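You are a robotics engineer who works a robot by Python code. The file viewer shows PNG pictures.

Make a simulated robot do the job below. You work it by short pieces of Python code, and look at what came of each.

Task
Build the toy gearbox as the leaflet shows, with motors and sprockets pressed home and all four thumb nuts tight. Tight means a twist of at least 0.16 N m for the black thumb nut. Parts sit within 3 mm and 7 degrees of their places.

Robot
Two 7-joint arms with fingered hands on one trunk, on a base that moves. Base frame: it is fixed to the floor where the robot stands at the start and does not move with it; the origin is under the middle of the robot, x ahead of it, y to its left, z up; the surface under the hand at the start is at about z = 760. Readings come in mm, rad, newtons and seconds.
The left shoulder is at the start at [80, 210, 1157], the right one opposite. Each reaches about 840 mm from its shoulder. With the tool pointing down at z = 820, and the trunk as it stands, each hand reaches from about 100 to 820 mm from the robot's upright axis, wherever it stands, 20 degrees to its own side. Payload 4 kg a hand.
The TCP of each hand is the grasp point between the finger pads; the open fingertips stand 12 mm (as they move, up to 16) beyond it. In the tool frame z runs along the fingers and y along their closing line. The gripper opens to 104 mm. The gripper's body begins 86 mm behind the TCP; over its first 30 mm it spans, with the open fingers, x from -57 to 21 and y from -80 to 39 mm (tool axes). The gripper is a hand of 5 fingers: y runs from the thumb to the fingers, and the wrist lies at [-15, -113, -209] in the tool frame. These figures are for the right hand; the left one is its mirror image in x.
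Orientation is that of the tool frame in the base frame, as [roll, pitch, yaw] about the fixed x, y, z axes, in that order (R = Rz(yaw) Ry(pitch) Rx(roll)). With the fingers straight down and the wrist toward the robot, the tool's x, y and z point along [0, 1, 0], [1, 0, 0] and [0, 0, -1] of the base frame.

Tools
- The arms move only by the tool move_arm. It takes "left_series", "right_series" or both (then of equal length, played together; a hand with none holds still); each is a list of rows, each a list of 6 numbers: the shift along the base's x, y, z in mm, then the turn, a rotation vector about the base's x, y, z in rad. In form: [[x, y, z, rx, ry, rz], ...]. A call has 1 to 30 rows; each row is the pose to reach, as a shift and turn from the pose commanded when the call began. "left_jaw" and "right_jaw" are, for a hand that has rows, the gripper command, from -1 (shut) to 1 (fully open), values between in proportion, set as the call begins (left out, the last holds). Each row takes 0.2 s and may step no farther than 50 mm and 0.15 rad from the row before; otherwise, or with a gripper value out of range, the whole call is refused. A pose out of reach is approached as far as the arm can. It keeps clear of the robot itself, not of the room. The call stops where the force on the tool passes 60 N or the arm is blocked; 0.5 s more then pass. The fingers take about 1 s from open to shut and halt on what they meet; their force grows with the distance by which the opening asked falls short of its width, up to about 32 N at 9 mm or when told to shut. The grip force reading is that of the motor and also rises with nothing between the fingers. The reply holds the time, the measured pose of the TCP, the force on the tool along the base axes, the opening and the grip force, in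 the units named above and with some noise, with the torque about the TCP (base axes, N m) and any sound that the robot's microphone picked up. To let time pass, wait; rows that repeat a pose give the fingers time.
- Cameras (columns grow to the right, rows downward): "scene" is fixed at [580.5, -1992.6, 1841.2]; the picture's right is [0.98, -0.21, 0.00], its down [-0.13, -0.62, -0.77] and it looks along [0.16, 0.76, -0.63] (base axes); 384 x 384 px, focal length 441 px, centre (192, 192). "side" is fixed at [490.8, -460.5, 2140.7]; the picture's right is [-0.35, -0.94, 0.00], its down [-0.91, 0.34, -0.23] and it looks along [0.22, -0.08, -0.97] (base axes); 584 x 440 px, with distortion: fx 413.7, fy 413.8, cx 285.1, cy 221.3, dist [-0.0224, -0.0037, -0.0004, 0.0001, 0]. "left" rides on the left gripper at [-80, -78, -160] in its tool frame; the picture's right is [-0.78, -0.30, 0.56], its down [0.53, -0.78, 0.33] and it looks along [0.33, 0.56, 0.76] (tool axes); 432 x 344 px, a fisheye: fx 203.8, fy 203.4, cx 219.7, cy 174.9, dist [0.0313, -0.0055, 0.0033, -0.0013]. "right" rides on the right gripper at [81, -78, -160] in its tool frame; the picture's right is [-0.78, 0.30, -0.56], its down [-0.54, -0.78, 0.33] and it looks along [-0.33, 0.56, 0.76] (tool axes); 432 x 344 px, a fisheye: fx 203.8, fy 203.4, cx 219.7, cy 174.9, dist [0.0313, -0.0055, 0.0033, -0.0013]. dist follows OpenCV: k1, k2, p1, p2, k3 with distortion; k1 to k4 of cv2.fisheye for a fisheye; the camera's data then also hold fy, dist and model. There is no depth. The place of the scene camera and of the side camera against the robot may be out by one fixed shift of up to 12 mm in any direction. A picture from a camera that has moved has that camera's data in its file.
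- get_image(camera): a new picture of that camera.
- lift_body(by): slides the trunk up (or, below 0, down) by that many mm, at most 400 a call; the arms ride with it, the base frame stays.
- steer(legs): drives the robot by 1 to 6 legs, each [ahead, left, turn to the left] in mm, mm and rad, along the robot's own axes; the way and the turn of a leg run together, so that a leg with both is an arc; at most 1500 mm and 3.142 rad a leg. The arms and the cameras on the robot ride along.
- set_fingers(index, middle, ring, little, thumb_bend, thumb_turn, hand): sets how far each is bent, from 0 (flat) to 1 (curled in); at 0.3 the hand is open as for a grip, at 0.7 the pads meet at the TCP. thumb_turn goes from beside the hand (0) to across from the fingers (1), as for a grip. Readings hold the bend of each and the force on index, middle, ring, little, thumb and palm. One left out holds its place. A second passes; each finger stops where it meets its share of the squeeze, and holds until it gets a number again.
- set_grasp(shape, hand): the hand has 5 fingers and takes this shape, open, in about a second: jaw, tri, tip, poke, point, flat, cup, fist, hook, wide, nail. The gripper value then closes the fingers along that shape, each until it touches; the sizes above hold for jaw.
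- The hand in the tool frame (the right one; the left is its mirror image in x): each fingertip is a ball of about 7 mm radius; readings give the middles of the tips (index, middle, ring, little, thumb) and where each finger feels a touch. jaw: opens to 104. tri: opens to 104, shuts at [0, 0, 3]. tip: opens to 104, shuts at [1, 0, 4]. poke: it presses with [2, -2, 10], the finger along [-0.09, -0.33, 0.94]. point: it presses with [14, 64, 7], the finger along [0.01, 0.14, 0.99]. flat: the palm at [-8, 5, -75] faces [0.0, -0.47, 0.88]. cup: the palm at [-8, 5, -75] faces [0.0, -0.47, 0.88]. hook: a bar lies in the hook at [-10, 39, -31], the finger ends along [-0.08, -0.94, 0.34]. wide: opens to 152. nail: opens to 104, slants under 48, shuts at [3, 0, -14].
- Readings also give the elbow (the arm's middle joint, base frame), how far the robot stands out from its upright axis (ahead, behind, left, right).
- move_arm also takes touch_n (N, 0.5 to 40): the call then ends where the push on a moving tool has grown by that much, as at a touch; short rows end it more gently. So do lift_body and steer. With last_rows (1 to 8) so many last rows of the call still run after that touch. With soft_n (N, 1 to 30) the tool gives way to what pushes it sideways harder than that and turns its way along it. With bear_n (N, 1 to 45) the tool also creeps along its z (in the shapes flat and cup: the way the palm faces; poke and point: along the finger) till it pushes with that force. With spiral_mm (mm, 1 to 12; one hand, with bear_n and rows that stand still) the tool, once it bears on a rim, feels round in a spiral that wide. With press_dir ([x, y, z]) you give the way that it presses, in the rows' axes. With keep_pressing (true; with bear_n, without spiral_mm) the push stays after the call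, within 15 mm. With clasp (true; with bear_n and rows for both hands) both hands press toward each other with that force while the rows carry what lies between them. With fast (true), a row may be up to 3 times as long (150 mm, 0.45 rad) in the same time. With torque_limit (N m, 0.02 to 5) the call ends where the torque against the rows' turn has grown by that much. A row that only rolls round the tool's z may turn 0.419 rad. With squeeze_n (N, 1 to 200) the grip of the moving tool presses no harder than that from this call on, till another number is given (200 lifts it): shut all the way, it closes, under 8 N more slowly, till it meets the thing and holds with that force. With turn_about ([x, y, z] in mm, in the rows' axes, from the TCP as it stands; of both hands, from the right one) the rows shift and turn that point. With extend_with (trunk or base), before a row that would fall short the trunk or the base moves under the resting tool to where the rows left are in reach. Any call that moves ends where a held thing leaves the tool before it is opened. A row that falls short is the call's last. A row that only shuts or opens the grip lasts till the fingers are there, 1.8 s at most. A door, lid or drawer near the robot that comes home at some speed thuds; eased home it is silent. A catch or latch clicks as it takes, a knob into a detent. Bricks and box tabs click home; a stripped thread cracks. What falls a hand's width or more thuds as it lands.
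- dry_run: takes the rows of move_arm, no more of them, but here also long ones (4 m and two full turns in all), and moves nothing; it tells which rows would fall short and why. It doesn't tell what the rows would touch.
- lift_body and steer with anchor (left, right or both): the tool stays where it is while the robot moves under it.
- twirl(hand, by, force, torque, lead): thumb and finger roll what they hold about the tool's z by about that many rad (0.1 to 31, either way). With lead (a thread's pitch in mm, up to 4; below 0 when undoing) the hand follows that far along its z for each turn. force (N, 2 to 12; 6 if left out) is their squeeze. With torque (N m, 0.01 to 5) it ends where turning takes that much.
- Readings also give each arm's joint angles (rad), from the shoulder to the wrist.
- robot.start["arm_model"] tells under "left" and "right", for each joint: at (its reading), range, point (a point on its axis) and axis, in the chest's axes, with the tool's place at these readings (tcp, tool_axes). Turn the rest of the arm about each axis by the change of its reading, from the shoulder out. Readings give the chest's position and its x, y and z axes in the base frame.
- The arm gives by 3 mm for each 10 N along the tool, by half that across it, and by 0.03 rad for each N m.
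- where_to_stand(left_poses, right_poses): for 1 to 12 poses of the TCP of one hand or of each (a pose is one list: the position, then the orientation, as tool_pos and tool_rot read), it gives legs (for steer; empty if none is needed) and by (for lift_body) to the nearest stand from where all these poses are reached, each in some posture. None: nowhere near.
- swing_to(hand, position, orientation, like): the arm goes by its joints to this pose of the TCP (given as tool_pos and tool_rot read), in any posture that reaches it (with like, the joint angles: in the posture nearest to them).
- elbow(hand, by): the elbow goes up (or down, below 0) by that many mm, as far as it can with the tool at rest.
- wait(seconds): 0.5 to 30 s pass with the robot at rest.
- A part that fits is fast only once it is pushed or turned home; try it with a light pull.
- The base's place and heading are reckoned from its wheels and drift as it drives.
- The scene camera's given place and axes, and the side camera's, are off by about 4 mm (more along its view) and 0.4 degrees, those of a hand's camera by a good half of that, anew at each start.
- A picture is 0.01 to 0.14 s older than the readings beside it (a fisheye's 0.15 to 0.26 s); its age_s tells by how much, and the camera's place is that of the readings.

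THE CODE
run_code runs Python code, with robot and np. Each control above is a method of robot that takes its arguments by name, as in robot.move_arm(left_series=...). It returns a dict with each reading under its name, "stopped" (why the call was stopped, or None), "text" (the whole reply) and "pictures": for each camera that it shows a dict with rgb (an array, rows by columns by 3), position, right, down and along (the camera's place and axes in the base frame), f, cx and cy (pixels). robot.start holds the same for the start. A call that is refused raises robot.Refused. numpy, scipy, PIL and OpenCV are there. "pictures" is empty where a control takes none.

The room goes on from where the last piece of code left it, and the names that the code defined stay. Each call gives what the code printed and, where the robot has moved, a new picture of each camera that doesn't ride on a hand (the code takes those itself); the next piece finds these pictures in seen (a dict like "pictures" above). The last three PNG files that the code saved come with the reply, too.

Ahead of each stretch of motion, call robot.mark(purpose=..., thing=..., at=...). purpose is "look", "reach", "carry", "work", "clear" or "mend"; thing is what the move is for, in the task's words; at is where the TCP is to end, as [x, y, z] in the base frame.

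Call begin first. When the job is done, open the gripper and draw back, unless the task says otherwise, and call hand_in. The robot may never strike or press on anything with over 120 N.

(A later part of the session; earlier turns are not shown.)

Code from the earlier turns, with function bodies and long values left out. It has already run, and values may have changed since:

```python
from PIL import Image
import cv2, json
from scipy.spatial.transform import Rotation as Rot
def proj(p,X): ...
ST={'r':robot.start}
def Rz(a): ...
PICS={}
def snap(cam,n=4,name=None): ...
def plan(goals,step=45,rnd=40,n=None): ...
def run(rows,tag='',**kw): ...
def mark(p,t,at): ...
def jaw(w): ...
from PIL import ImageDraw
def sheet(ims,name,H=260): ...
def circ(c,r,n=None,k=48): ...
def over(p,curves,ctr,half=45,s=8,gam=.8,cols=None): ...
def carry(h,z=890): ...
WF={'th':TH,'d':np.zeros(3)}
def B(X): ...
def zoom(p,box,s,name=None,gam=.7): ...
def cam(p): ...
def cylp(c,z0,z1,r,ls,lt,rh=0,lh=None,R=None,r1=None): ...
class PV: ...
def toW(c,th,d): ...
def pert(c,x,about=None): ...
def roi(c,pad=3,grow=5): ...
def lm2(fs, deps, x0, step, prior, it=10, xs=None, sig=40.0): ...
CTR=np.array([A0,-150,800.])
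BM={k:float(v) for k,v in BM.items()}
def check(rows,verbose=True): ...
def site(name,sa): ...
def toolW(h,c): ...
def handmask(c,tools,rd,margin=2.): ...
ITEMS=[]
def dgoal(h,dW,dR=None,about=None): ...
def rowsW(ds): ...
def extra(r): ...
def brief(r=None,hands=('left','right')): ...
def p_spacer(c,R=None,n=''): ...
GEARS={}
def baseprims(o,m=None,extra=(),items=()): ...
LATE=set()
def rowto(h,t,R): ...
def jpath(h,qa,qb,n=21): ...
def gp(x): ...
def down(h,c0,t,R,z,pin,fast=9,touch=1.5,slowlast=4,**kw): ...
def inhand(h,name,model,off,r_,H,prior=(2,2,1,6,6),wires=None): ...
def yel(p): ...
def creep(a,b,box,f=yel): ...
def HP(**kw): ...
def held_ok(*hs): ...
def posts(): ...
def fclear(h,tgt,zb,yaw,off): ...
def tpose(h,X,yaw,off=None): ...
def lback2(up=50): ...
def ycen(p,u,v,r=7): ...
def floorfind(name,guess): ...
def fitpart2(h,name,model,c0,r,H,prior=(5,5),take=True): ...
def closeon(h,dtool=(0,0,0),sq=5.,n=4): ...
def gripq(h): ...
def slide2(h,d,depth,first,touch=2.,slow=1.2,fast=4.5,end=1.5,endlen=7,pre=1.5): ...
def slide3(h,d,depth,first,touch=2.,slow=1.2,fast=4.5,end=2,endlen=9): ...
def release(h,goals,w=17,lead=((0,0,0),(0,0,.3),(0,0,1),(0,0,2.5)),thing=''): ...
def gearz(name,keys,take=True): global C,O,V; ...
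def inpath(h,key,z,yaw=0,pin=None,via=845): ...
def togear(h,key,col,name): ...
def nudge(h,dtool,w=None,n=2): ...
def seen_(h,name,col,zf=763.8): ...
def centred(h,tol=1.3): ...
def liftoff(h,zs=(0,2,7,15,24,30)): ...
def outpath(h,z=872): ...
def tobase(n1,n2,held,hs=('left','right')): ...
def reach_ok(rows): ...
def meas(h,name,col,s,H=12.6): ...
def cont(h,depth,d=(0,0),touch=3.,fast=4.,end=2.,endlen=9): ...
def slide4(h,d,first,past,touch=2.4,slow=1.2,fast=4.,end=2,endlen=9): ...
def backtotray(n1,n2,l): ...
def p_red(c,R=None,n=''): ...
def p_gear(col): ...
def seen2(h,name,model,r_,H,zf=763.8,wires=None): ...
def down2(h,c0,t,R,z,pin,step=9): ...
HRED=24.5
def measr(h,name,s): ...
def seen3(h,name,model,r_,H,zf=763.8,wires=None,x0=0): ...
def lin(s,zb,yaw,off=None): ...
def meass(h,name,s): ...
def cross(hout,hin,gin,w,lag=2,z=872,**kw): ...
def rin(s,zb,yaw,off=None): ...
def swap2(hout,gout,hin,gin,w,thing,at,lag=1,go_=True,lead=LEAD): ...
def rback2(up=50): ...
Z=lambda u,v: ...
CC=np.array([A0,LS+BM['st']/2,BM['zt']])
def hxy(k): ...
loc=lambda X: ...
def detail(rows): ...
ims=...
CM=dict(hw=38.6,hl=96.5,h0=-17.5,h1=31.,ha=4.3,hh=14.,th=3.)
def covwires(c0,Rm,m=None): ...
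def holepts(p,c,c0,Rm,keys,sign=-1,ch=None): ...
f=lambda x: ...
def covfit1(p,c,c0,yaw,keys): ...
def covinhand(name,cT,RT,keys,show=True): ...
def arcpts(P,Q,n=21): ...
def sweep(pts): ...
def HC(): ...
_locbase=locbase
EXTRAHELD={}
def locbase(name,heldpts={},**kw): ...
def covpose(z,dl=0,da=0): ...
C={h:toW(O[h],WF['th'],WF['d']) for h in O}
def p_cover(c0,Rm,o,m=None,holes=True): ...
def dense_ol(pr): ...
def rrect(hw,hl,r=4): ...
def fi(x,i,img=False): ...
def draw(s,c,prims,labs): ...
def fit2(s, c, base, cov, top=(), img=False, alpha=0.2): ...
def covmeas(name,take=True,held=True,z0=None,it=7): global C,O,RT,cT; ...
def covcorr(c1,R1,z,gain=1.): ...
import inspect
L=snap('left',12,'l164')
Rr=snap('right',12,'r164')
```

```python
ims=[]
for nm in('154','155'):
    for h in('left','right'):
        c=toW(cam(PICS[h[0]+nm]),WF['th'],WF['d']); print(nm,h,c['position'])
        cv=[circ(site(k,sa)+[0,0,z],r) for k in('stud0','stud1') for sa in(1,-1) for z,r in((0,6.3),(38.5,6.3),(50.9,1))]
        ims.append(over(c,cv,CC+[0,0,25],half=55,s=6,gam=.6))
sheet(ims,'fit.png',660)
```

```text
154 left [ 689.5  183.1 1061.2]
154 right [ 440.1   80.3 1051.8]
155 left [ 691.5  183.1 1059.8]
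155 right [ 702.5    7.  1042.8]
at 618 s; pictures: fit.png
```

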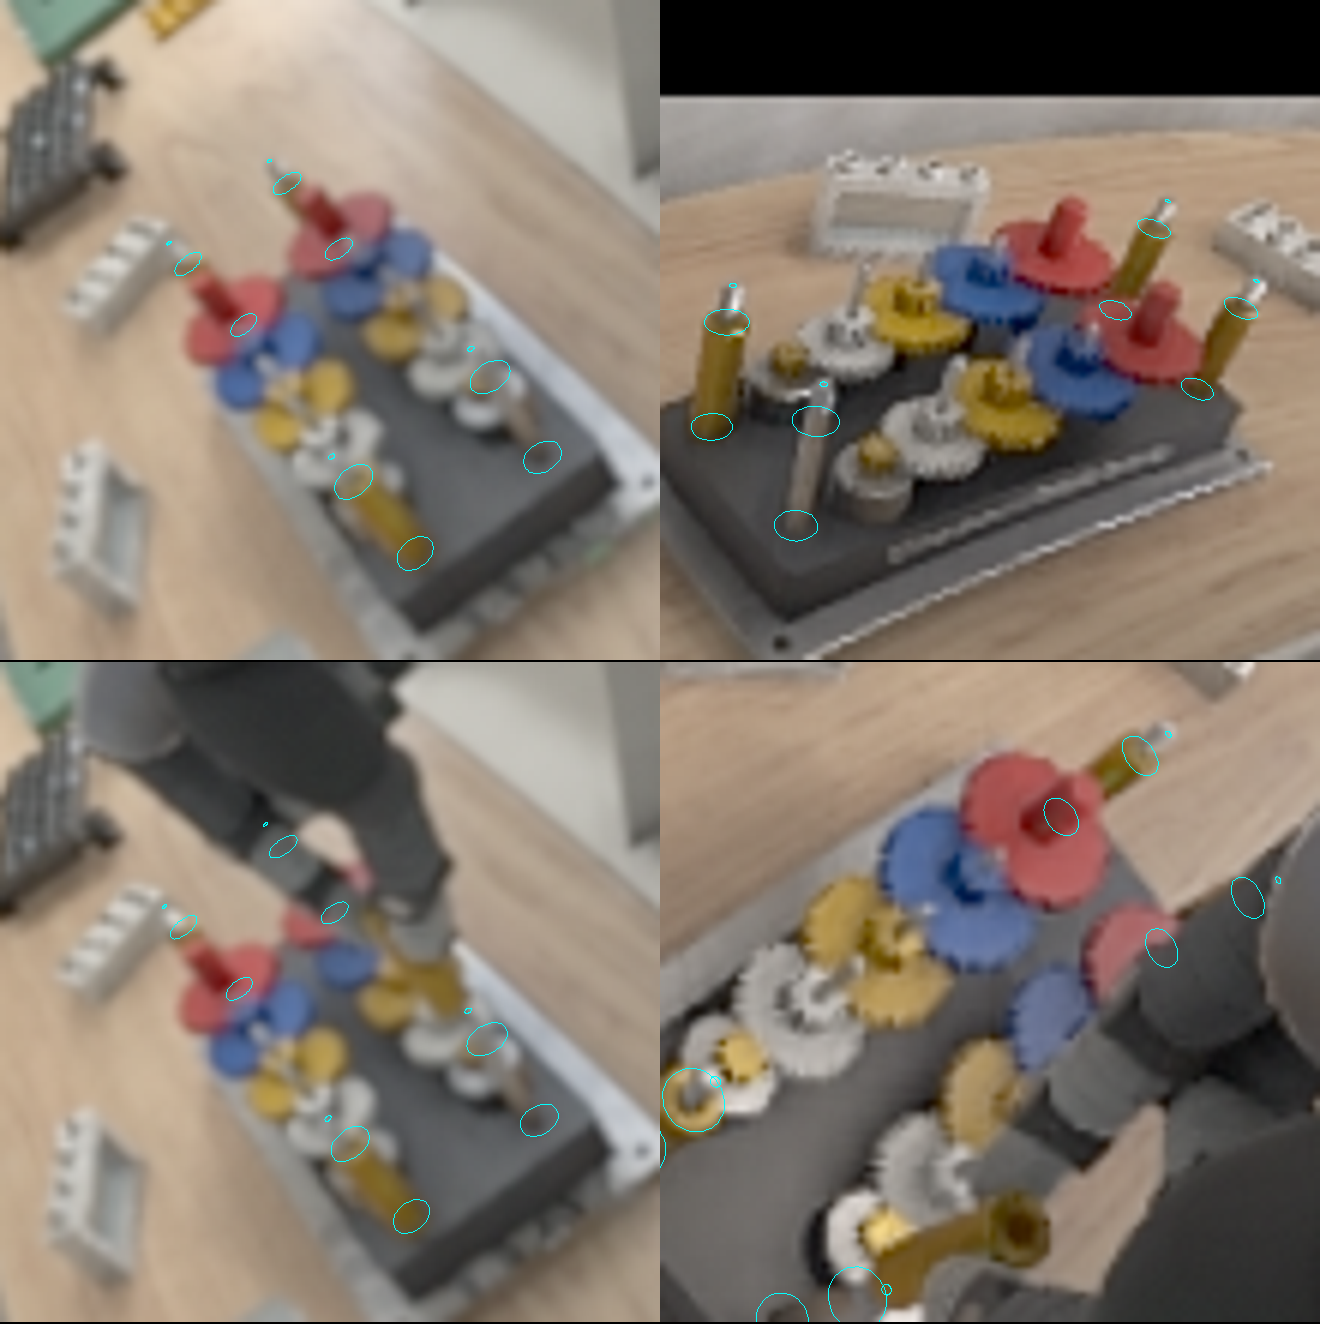

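```python
_ps=p_spacer
def sph(nm,h,late):
    global LATE
    keepL=set(LATE); LATE.clear(); LATE.update(late)
    c=toW(cam(PICS[h[0]+nm]),WF['th'],WF['d']); rd=PICS['l'+nm]['read']; tools={g:toolW(g,toW(cam(PICS[g[0]+nm]),WF['th'],WF['d'])) for g in('left','right')}
    box,m=roi(c,grow=3); V=PV(c,box,m*handmask(c,tools,rd),ss=4)
    def prims(o,H,zs,zr,za):
        m=dict(BM); m['zs']=zs; m['za']=za; out=baseprims(o,m,items=ITEMS); res=[]
        for ty,P,l in out:
            P=P.copy()
            if l.startswith('sp') or l.startswith('st'): P[np.abs(P[:,2]-BM['zt']-38.5)<1e-6,2]=BM['zt']+H
            if l.startswith('red'): k=P[:,2]>BM['zt']+50; P[k,2]+=zr
            res.append((ty,P,l))
        return res
    f=lambda x,img=False:(lambda q:V.fit(q,prims(q['position'],*x[6:]),img=img))(pert(c,x[:6],CTR))
    x,e,sd=lm2([f],[range(10)],np.r_[np.zeros(6),38.5,50.9,0,45.1],[.35,.35,.35,2,2,2,.6,.6,.6,.6],[3,3,1,2,2,6,5,5,5,5],it=10)
    print(nm,h,x.round(2),e,sd.round(2)); im=[V.I,f(x,True)]
    LATE.clear(); LATE.update(keepL); return im
ims=sph('154','right',{('sp',1,-1),('sp',0,1),('sp',1,1)})+sph('154','left',{('sp',1,-1),('sp',0,1),('sp',1,1)})
sheet(ims,'fit.png',560)
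```

```text
154 right [ 0.2 -0.3 -0.5 -2.9  0.  -1.6 39.  49.9 -1.4 45.2] [8.040246963500977] [0.1 0.1 0.1 1.  1.1 1.  0.6 0.5 0.6 0.5]
154 left [-0.1  0.2  0.5 -0.8  0.4 -1.6 37.8 51.6  0.  46.3] [6.090271472930908] [0.1 0.3 0.3 1.4 1.5 1.5 1.  1.  1.1 0.9]
at 618 s; pictures: fit.png
```

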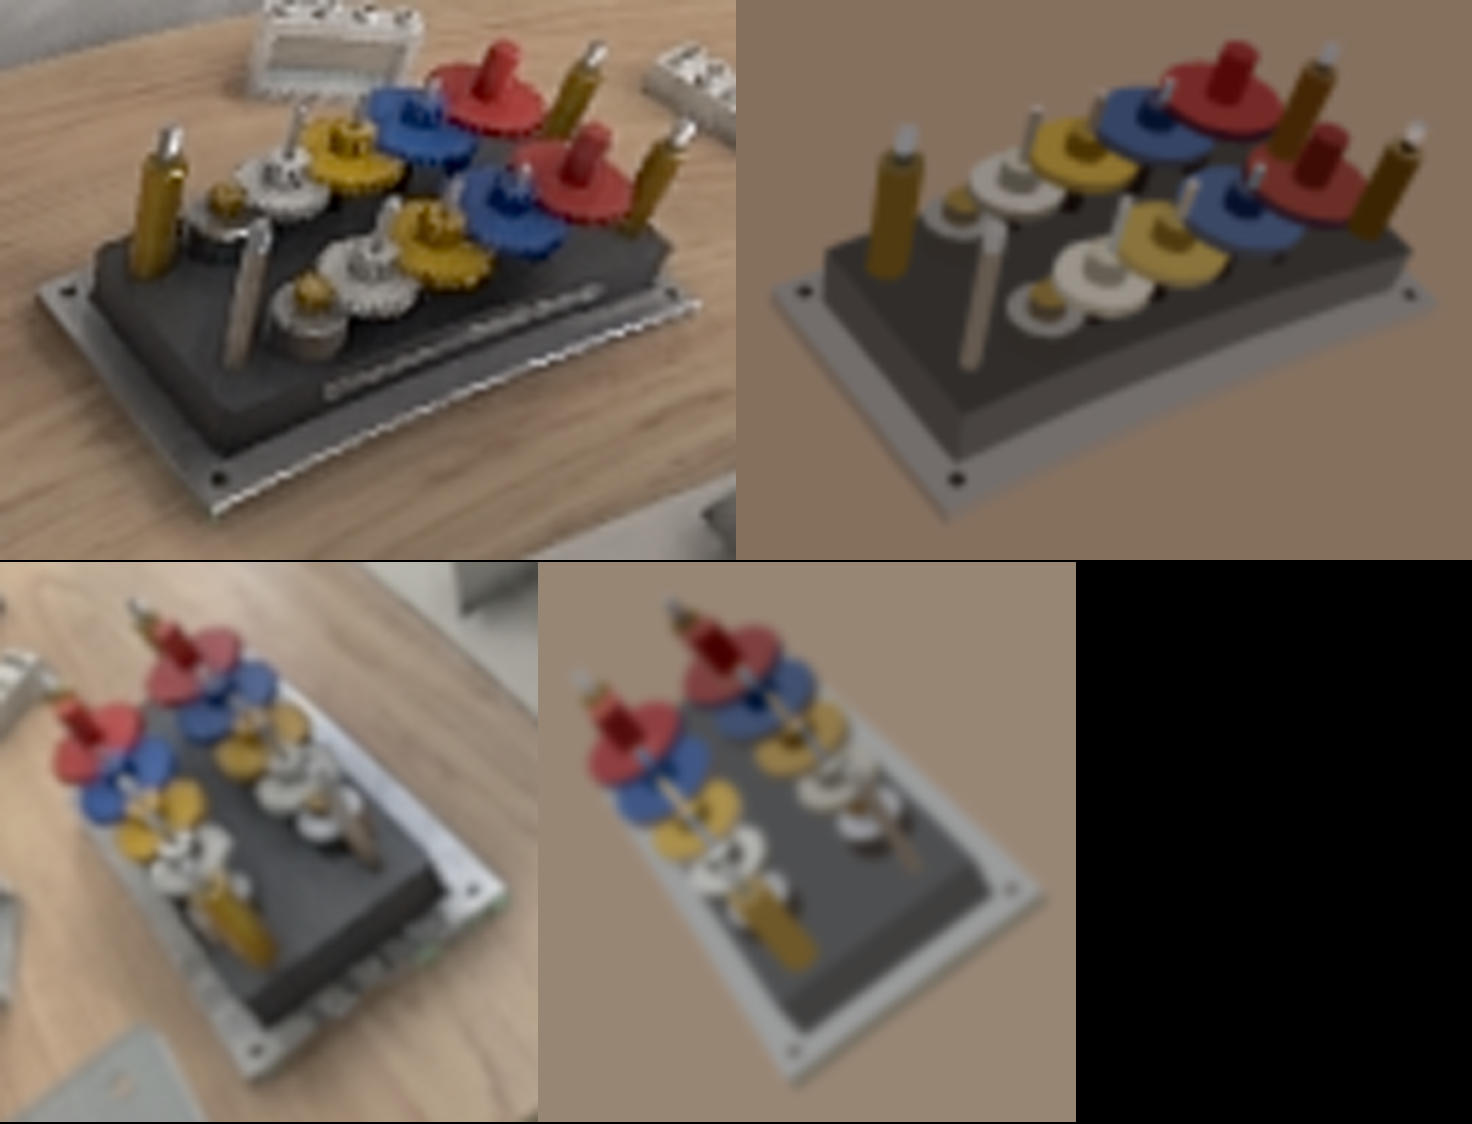

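```python
def protr(c,key,r,ztop,half=11,z0=44,rh=None,r1=None):
    s=site(*key); u,v=proj(c,s+[0,0,48])[0]; V=PV(c,(u-half,v-half,u+half+1,v+half+1),ss=8)
    def f(x,img=False):
        q=s+[x[0],x[1],0]; pr=[('p',circ(q+[0,0,x[2]],rh or r+.5),'gap')] if rh else []
        return V.fit(c,pr+cylp(q,x[2],x[3],r,'s','t',r1=r1),img=img)
    x,e,sd=lm2([f],[range(4)],[0,0,z0,ztop],[.3,.3,.4,.4],[1.5,1.5,6,2],it=12)
    print(c['cam'],key,x.round(2),'len',round(x[3]-x[2],2),np.round(e,1),sd.round(2)); return [V.I,f(x,True)]
CC4={h:pert(toW(cam(PICS[h[0]+'164']),WF['th'],WF['d']),x,CTR) for h,x in(('left',np.array([-.9,.3,-.2,-.8,-5.9,1])),('right',np.array([-1.1,-1.2,.1,-2.6,-1.3,-7])))}
ims=protr(CC4['left'],('red',-1),6,54,half=10)+protr(CC4['right'],('red',-1),6,54,half=6)+protr(CC4['right'],('red',1),6,54,half=5)+protr(CC4['right'],('stud0',-1),2.7,50.5,half=5)+protr(CC4['right'],('stud0',1),2.7,50.5,half=4)
sheet(ims,'fit.png',280); print(HRED)
```

```text
left ('red', -1) [ 1.3 -0.2 42.5 53.1] len 10.54 [6.2] [0.4 0.9 1.3 1.1]
right ('red', -1) [ 0.   0.1 43.9 54. ] len 10.16 [6.9] [0.7 0.9 0.9 1. ]
right ('red', 1) [-0.1 -0.3 44.5 53.5] len 8.96 [15.1] [0.9 1.1 1.2 1.1]
right ('stud0', -1) [-0.   0.4 42.9 50. ] len 7.12 [5.4] [1.2 1.2 4.6 1.4]
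right ('stud0', 1) [-0.3 -0.6 45.7 50.8] len 5.06 [10.3] [1.3 1.1 2.2 1.7]
24.5
at 618 s; pictures: fit.png
```

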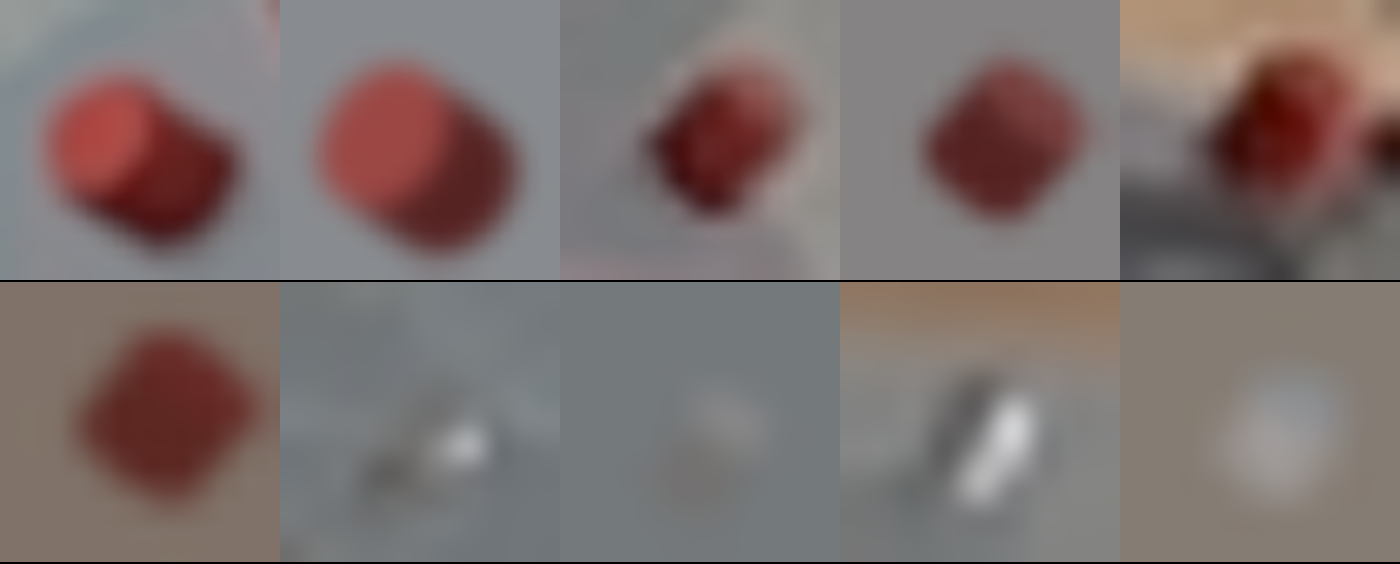

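```python
def topprims(o,c0,Rm,m,zr=54.5,zs=50.5,skip=()):
    its=[]
    for sa in(-1,1):
        for nm in('red','stud0','stud1'):
            if (nm,sa) in skip: continue
            s=site(nm,sa); z=(c0+Rm@np.r_[hxy((nm,sa)),m['th']/2])[2]-s[2]; n=nm+str(sa)
            if nm=='red': pr=cylp(s,z,zr-1.5,5.8,n+'S',n+'T')[:1]+cylp(s,zr-1.5,zr,5.8,n+'C',n+'T',r1=4.6)
            else: pr=cylp(s,z,zs-2,2.8,n+'S',n+'T')[:1]+cylp(s,zs-2,zs,2.8,n+'C',n+'T',r1=1.4)
            its.append((s,pr))
    return [q for s,pr in sorted(its,key=lambda q:-np.hypot(*(q[0]-o)[:2])) for q in pr]
def covfull(name,take=False,z0=42,it=9):
    O={h:cam(snap(h,8,h[0]+name) if take else PICS[h[0]+name]) for h in('left','right')}; C0={h:toW(O[h],WF['th'],WF['d']) for h in O}; tools={h:toolW(h,C0[h]) for h in C0}; rd=PICS['l'+name]['read']
    c0=CC+[0,0,z0]; Vs={}
    for h,c in C0.items():
        box,m=roi(c,grow=3); k=np.zeros((344,432),np.uint8); uv=proj(c,c0+np.r_[rrect(43,101),[[0,0,20]]]); cv2.fillPoly(k,[cv2.convexHull(uv.round().astype(np.int32))],1); m=np.maximum(m,k); yy,xx=np.nonzero(m)
        Vs[h]=PV(c,(xx.min()-2,yy.min()-2,xx.max()+3,yy.max()+3),m*handmask(c,tools,rd,2.),ss=4)
    def f(x,h,i,img=False):
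        c=pert(C0[h],x[6*i:6*i+6],CTR); m=dict(CM); m['hw']+=x[18]; m['hl']+=x[19]; m['th']+=x[20]; m['hh']+=x[22]; c1=c0+x[12:15]; R1=Rot.from_rotvec(x[15:18]/100).as_matrix(); o=c['position']
        return fit2(Vs[h],c,baseprims(o,items=ITEMS),p_cover(c1,R1,o,m),topprims(o,c1,R1,m,zr=54.5+x[21]),img=img)
    x,e,sd=lm2([lambda x:f(x,'left',0),lambda x:f(x,'right',1)],[list(range(6))+list(range(12,23)),list(range(6,23))],np.zeros(23),[.4,.4,.4,2,2,2]*2+[.4]*11,[3,3,1.5,3,3,6]*2+[1,1,4,2,2,1]+[2,3,1,.7,1],it=it)
    print(x[:12].reshape(2,6),np.round(e,1)); print('cover',x[12:15]+[0,0,z0],'rot/100',x[15:18].round(2).tolist(),'dsize',x[18:].round(2).tolist(),'sd',sd[12:].round(2).tolist())
    sheet([im for i,h in enumerate(('left','right')) for im in(Vs[h].I*(.5+.5*Vs[h].W[...,None]),f(x,h,i,True))],'fit.png',560); return x
x=covfull('164')
```

```text
[[-1.   0.3  0.4 -2.6 -7.   0.9]
 [-1.2 -1.3  0.3 -2.3  0.1 -4.6]] [4.4 6.8]
cover [ 0.5  0.8 43.6] rot/100 [-0.28, -0.49, -0.4] dsize [0.47, -0.13, -0.72, 0.03, -0.22] sd [0.17, 0.2, 0.24, 0.28, 0.37, 0.17, 0.18, 0.23, 0.27, 0.45, 0.58]
at 618 s; pictures: fit.png
```

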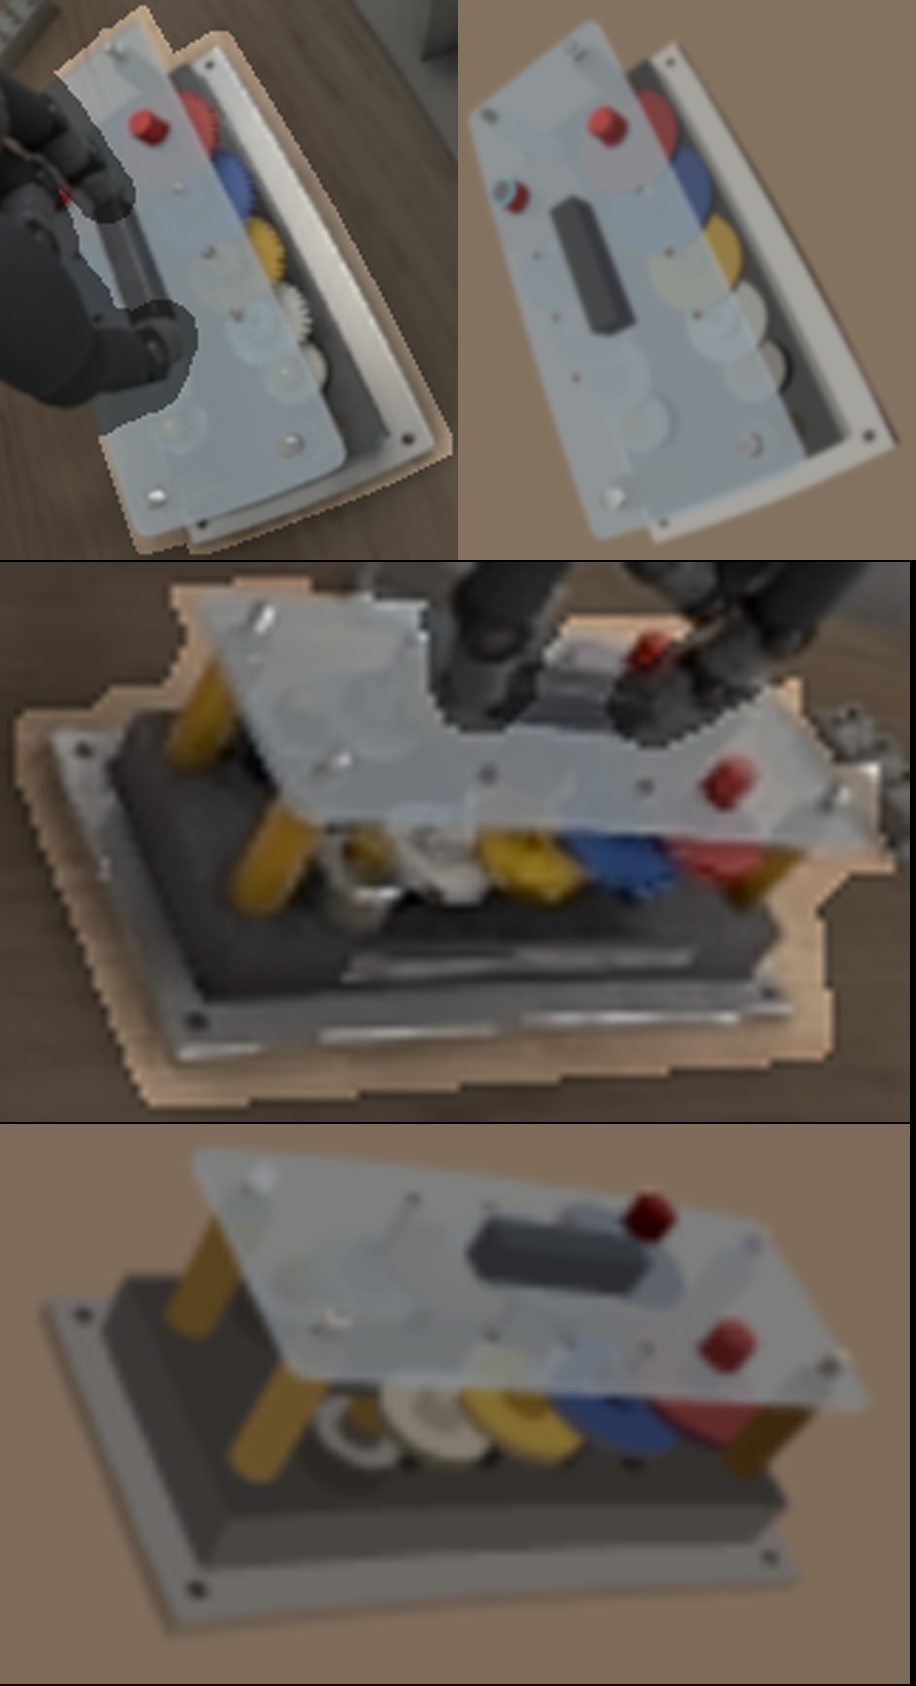

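```python
print('F table',Rz(WF['th']).T@np.array(ST['r']['left_force']))
mark('carry','cover',B([679.7,-171.3,841]))
g=dgoal('left',[-.5,-.9,0],Rz(np.radians(.3)))
row=np.array(rowto('left',*g))
rows=[row*k for k in(.3,.6,1,1,1,1,1,1)]
r=run({'left':rows},bear_n=10); brief(hands=('left',)); extra(r); gripq('left'); print('F table',Rz(WF['th']).T@np.array(ST['r']['left_force']))
x=covfull('165',take=True)
```

```text
F table [-0.2  1.9  5. ]
t 619.4 stopped   
  left T [ 680.5 -171.2  844.2] rot [3.137, -0.008, 0.474] F [0.9, 3.2, 8.4] M [-0.11, -0.07, 0.14] w 43.5 ff [13.9, 0.1, 0.1, 0.0, 12.1, 0.1] elb [739.  231.6 988.2]
['stops so far: 1']
  left w 43.5 F 13.9 12.1 tips [ 0.  27.1  4.2] [  1.7 -32.2   3.1] mid [ 0.8 -2.6  3.7] touch [-1.3, 24.7, 6.3] [0.8, -26.9, 3.2]
F table [2.3 2.4 8.4]
[[-0.3  0.2 -0.2 -3.5 -5.6 -1.6]
 [-1.3 -1.3  0.6 -2.9  1.  -3.1]] [4.4 6.9]
cover [ 0.5  0.4 43. ] rot/100 [-0.65, -0.9, -0.63] dsize [0.36, 0.21, -0.33, -0.08, -0.33] sd [0.18, 0.24, 0.27, 0.33, 0.35, 0.19, 0.18, 0.3, 0.28, 0.46, 0.38]
at 619 s; pictures: scene, side, fit.png
```

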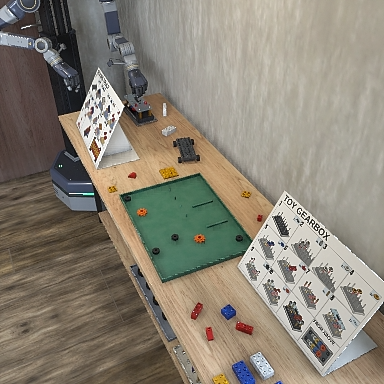

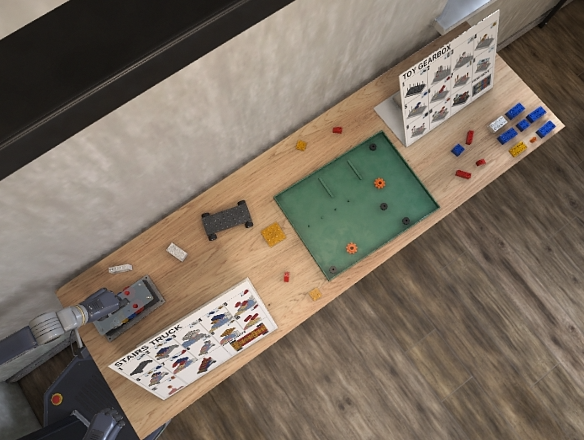

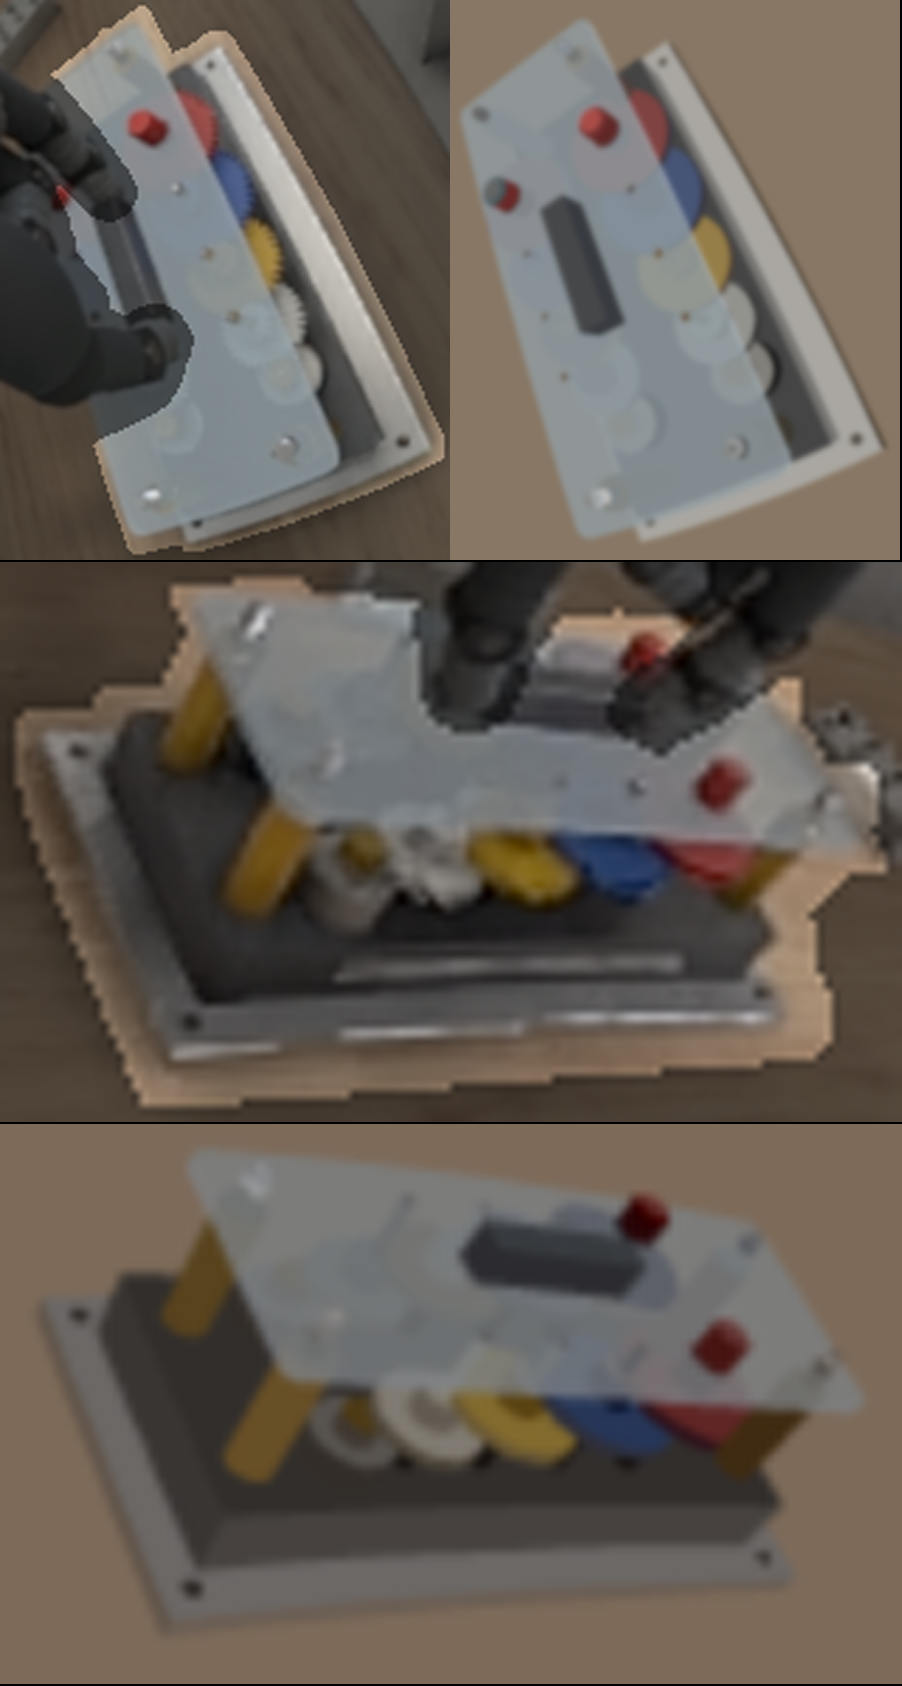

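```python
goals=lback2(45)
ra=plan({'left':goals},45,25); lead=((0,0,1.5),(0,0,2.5),(0,0,3.5),(0,0,5))
ra['left']=np.r_[rowsW(lead),ra['left'][ra['left'][:,2]>5.2]]; n=len(ra['left'])
ra['right']=plan({'right':[carry('right')]},n=n)['right']; print(n); check(ra)
mark('clear','cover',goals[-1][0]); r=run(ra,left_jaw=jaw(56)); brief()
EXTRAHELD.clear()
x=covfull('166',take=True)
```

```text
14
left leaf/wall/table [ 53.2  39.9 169.6] ik 0.0 elbow [ 690.2  492.4 1067.8]
right leaf/wall/table [ 67.7 407.7 280.8] ik 0.0 elbow [ 116.5  283.3 1095.8]
arm-arm 131
t 623.6 stopped   
  left T [774.3  88.1 886.2] rot [-3.133, 0.004, 0.73] F [-0.1, 0.1, -0.6] M [-0.05, 0.0, 0.02] w 56.6 ff [0.0, 0.0, 0.0, 0.0, 0.0, 0.0] elb [ 686.1  490.5 1070. ]
  right T [390.3 -17.6 889.3] rot [3.139, 0.001, 0.744] F [0.3, -0.4, 0.8] M [-0.04, -0.01, 0.0] w 23.5 ff [0.1, 0.0, 0.0, 0.0, 0.0, 0.1] elb [ 119.   289.3 1098.6]
[[-2.1 -0.3  0.9  2.  -4.   1.5]
 [-0.8 -0.6 -1.4 -4.4 -1.5 -7. ]] [6.6 6.8]
cover [ 0.2 -0.7 43.1] rot/100 [0.17, -1.67, 0.28] dsize [-0.14, 2.07, -0.93, -0.31, -0.47] sd [0.18, 0.27, 0.25, 0.33, 0.43, 0.28, 0.22, 0.49, 0.28, 0.45, 0.4]
at 624 s; pictures: scene, side, fit.png
```

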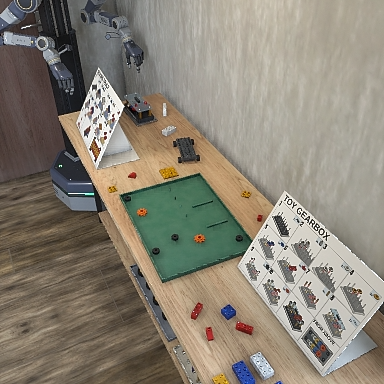

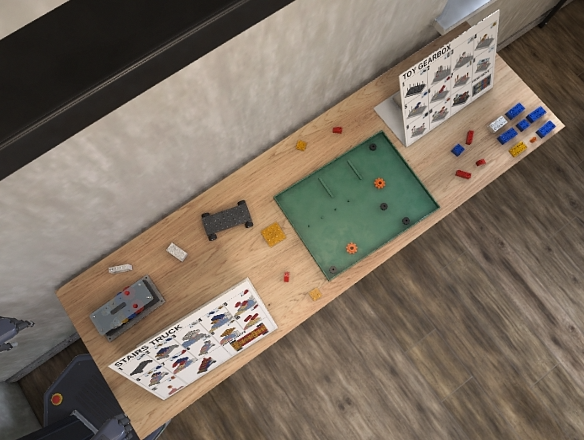

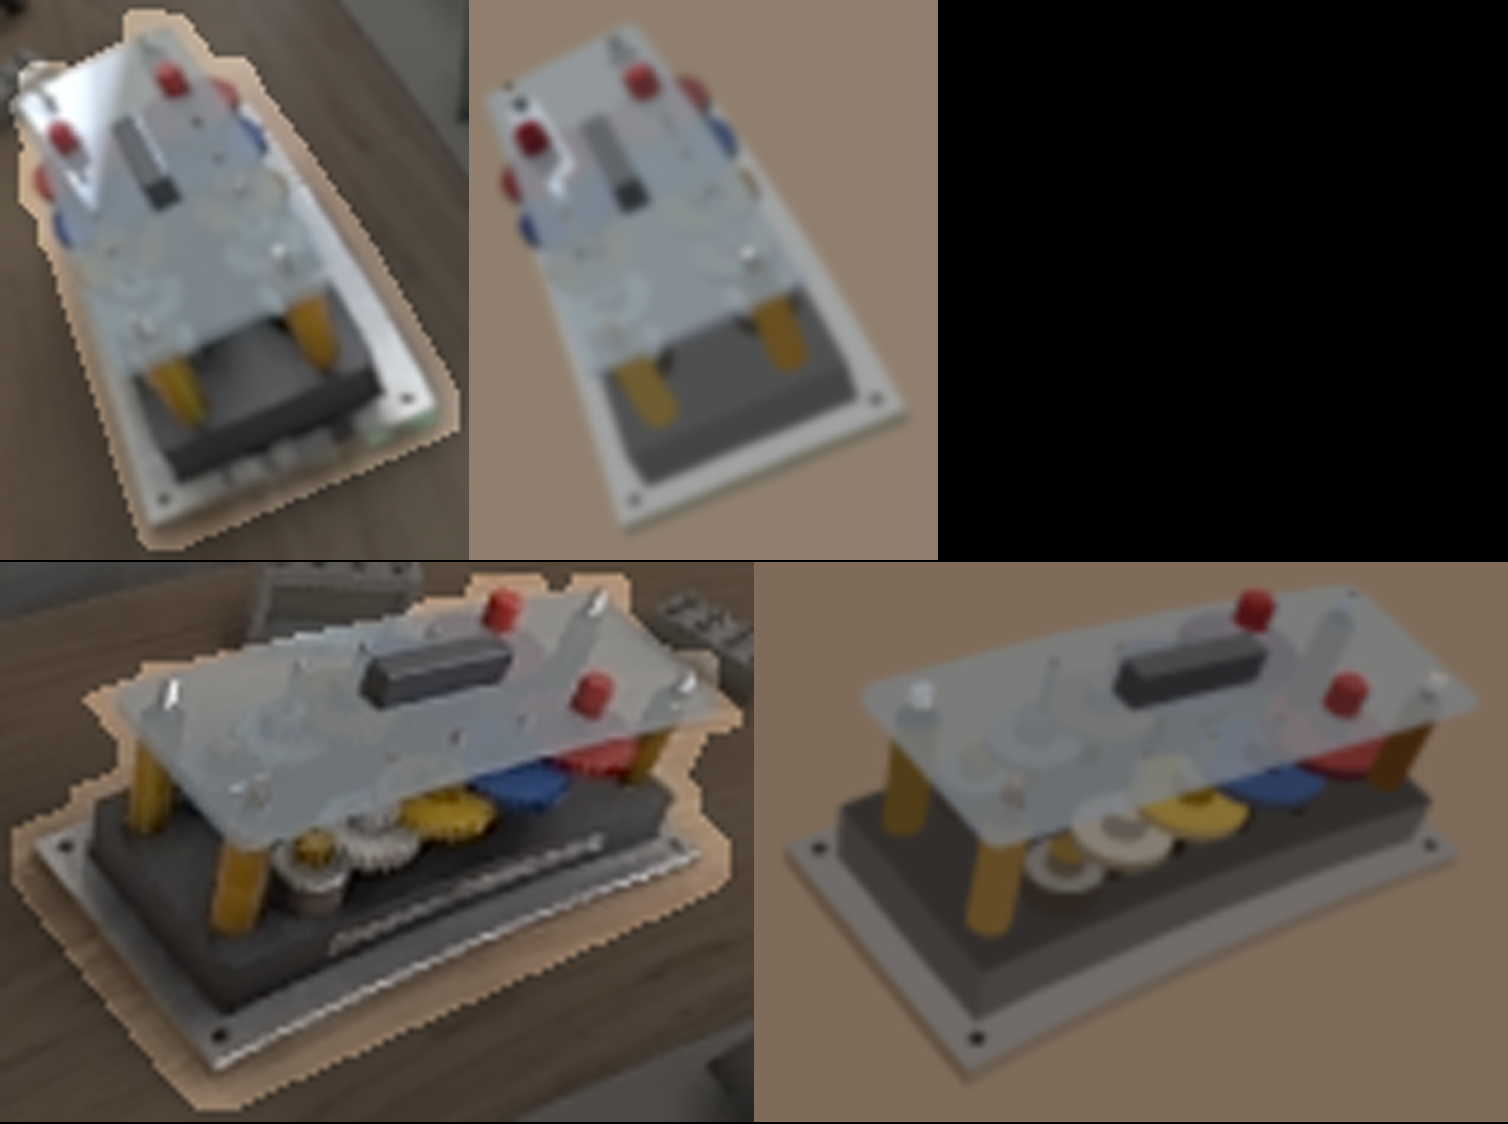

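```python
p=snap('right',24,'r167'); pl=snap('left',24,'l167')
c=pert(toW(cam(p),WF['th'],WF['d']),x[6:12],CTR)
def enh(p,box,s,lo=None,hi=None):
    I=np.asarray(p['rgb'],np.float32)[box[1]:box[3],box[0]:box[2]]
    I=cv2.resize(I,None,fx=s,fy=s,interpolation=cv2.INTER_CUBIC); g=cv2.GaussianBlur(I,(0,0),s*3); return np.clip(128+(I-g)*5,0,255).astype(np.uint8)
ims=[]
for k in (('stud0',1),('stud0',-1),('stud1',1),('stud1',-1)):
    s=site(*k); u,v=proj(c,s+[0,0,38])[0]; hb=13; box=(int(u)-hb,int(v)-hb,int(u)+hb,int(v)+hb); S=18
    im=Image.fromarray(enh(p,box,S)); d=ImageDraw.Draw(im)
    for z,r_,col in((39,6.3,(255,0,0)),(44.5,3,(0,255,0)),(50.9,1.4,(0,0,255))):
        q=(proj(c,circ(s+[0,0,z],r_))-box[:2]+.5)*S-.5; d.line([tuple(a) for a in q],fill=col)
    ims+=[zoom(p,box,S),np.array(im)]
sheet(ims,'fit.png',360)
```

```text
at 624 s; pictures: fit.png
```

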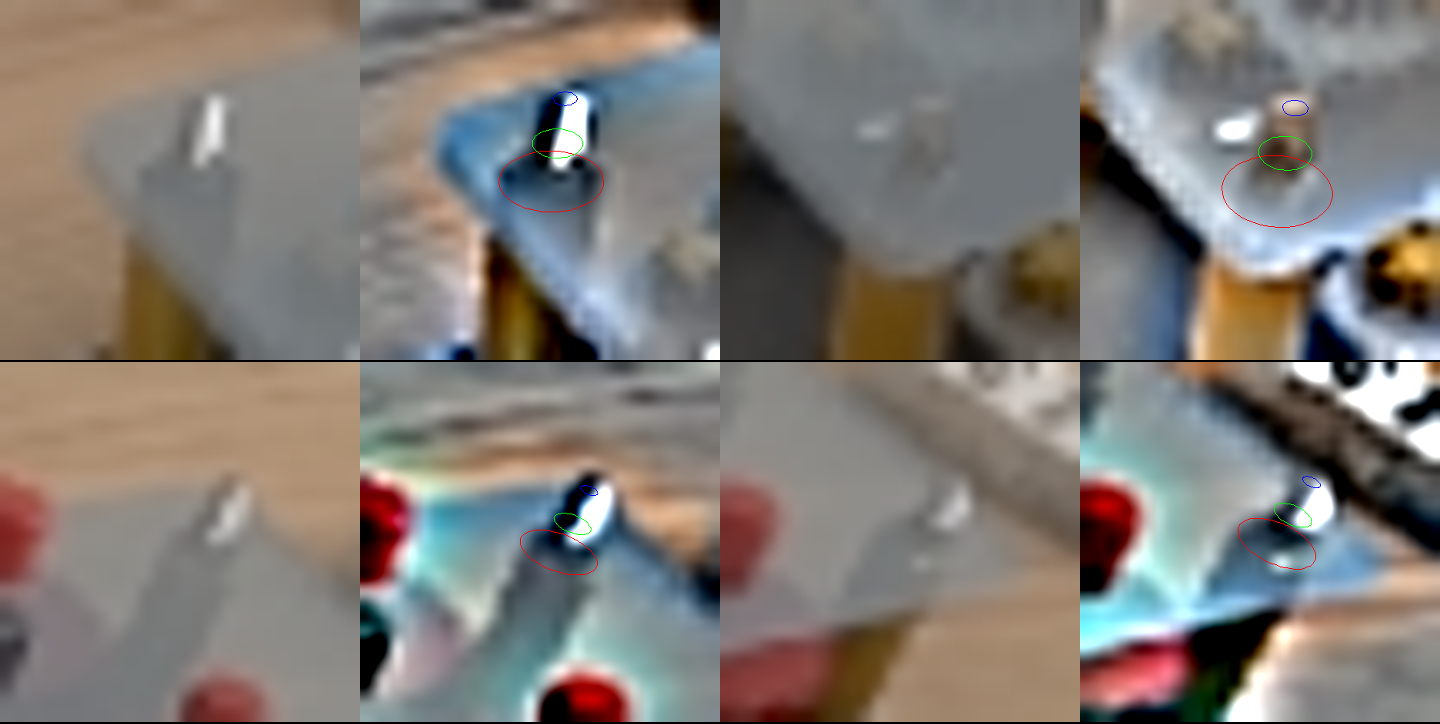

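```python
def roi2(c,grow=3):
    box,m=roi(c,grow=grow); k=np.zeros((344,432),np.uint8); uv=proj(c,CC+[0,0,43]+np.r_[rrect(42,100),rrect(32,90)+[0,0,14]]); cv2.fillPoly(k,[cv2.convexHull(uv.round().astype(np.int32))],1); m=np.maximum(m,k); yy,xx=np.nonzero(m)
    return (xx.min()-2,yy.min()-2,xx.max()+3,yy.max()+3),m
names=['l165','r165','l167','r167']; Cs=[];Vs=[]
for n in names:
    c=toW(cam(PICS[n]),WF['th'],WF['d']); tools={g:toolW(g,toW(cam(PICS[g[0]+n[1:]]),WF['th'],WF['d'])) for g in('left','right')}
    box,m=roi2(c); Cs.append(c); Vs.append(PV(c,box,m*handmask(c,tools,PICS[n]['read'],2.),ss=4))
KEYS=['hw','hl','th','hh','h0','h1','ha']
def covpar(y):
    m=dict(CM)
    for k,v in zip(KEYS,y[4:11]): m[k]+=v
    return CC+[y[0],y[1],42.5+y[2]],Rz(y[3]/100),m,54.5+y[11],50.5+y[12]
def ff(x,i,img=False):
    c=pert(Cs[i],x[13+6*i:19+6*i],CTR); c1,R1,m,zr,zs=covpar(x[:13]); o=c['position']
    return fit2(Vs[i],c,baseprims(o,items=ITEMS),p_cover(c1,R1,o,m),topprims(o,c1,R1,m,zr=zr,zs=zs),img=img)
import time; t0=time.time()
xx_,e,sd=lm2([(lambda x,i=i:ff(x,i)) for i in range(4)],[list(range(13))+list(range(13+6*i,19+6*i)) for i in range(4)],np.zeros(37),[.4]*13+[.4,.4,.4,2,2,2]*4,[1,1,3,.5,2,3,1,1.5,2,2,1,1,1]+[3,3,1.5,3,3,6]*4,it=10)
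print(time.time()-t0,xx_[:13].round(2).tolist(),sd[:13].round(2).tolist(),e); print(xx_[13:].reshape(4,6))
sheet([im for i in(1,3) for im in(Vs[i].I*(.5+.5*Vs[i].W[...,None]),ff(xx_,i,True))],'fit.png',400)
```

```text
82.41193127632141 [0.03, 1.22, 0.82, -0.36, 0.12, -0.72, 0.38, -0.72, -2.31, -2.1, 0.14, -0.01, 0.84] [0.12, 0.18, 0.18, 0.12, 0.12, 0.19, 0.2, 0.31, 0.53, 0.45, 0.11, 0.39, 0.42] [4.34185266494751, 6.863175392150879, 6.628434181213379, 7.041563987731934]
[[-0.7  0.3  0.5 -3.1 -4.6  0.2]
 [-1.6 -1.4  1.  -2.6  0.2 -4.5]
 [-2.1  0.7  2.   4.7 -1.5  0.5]
 [-0.9 -0.4 -0.7 -2.9 -3.2 -7.9]]
at 624 s; pictures: fit.png
```

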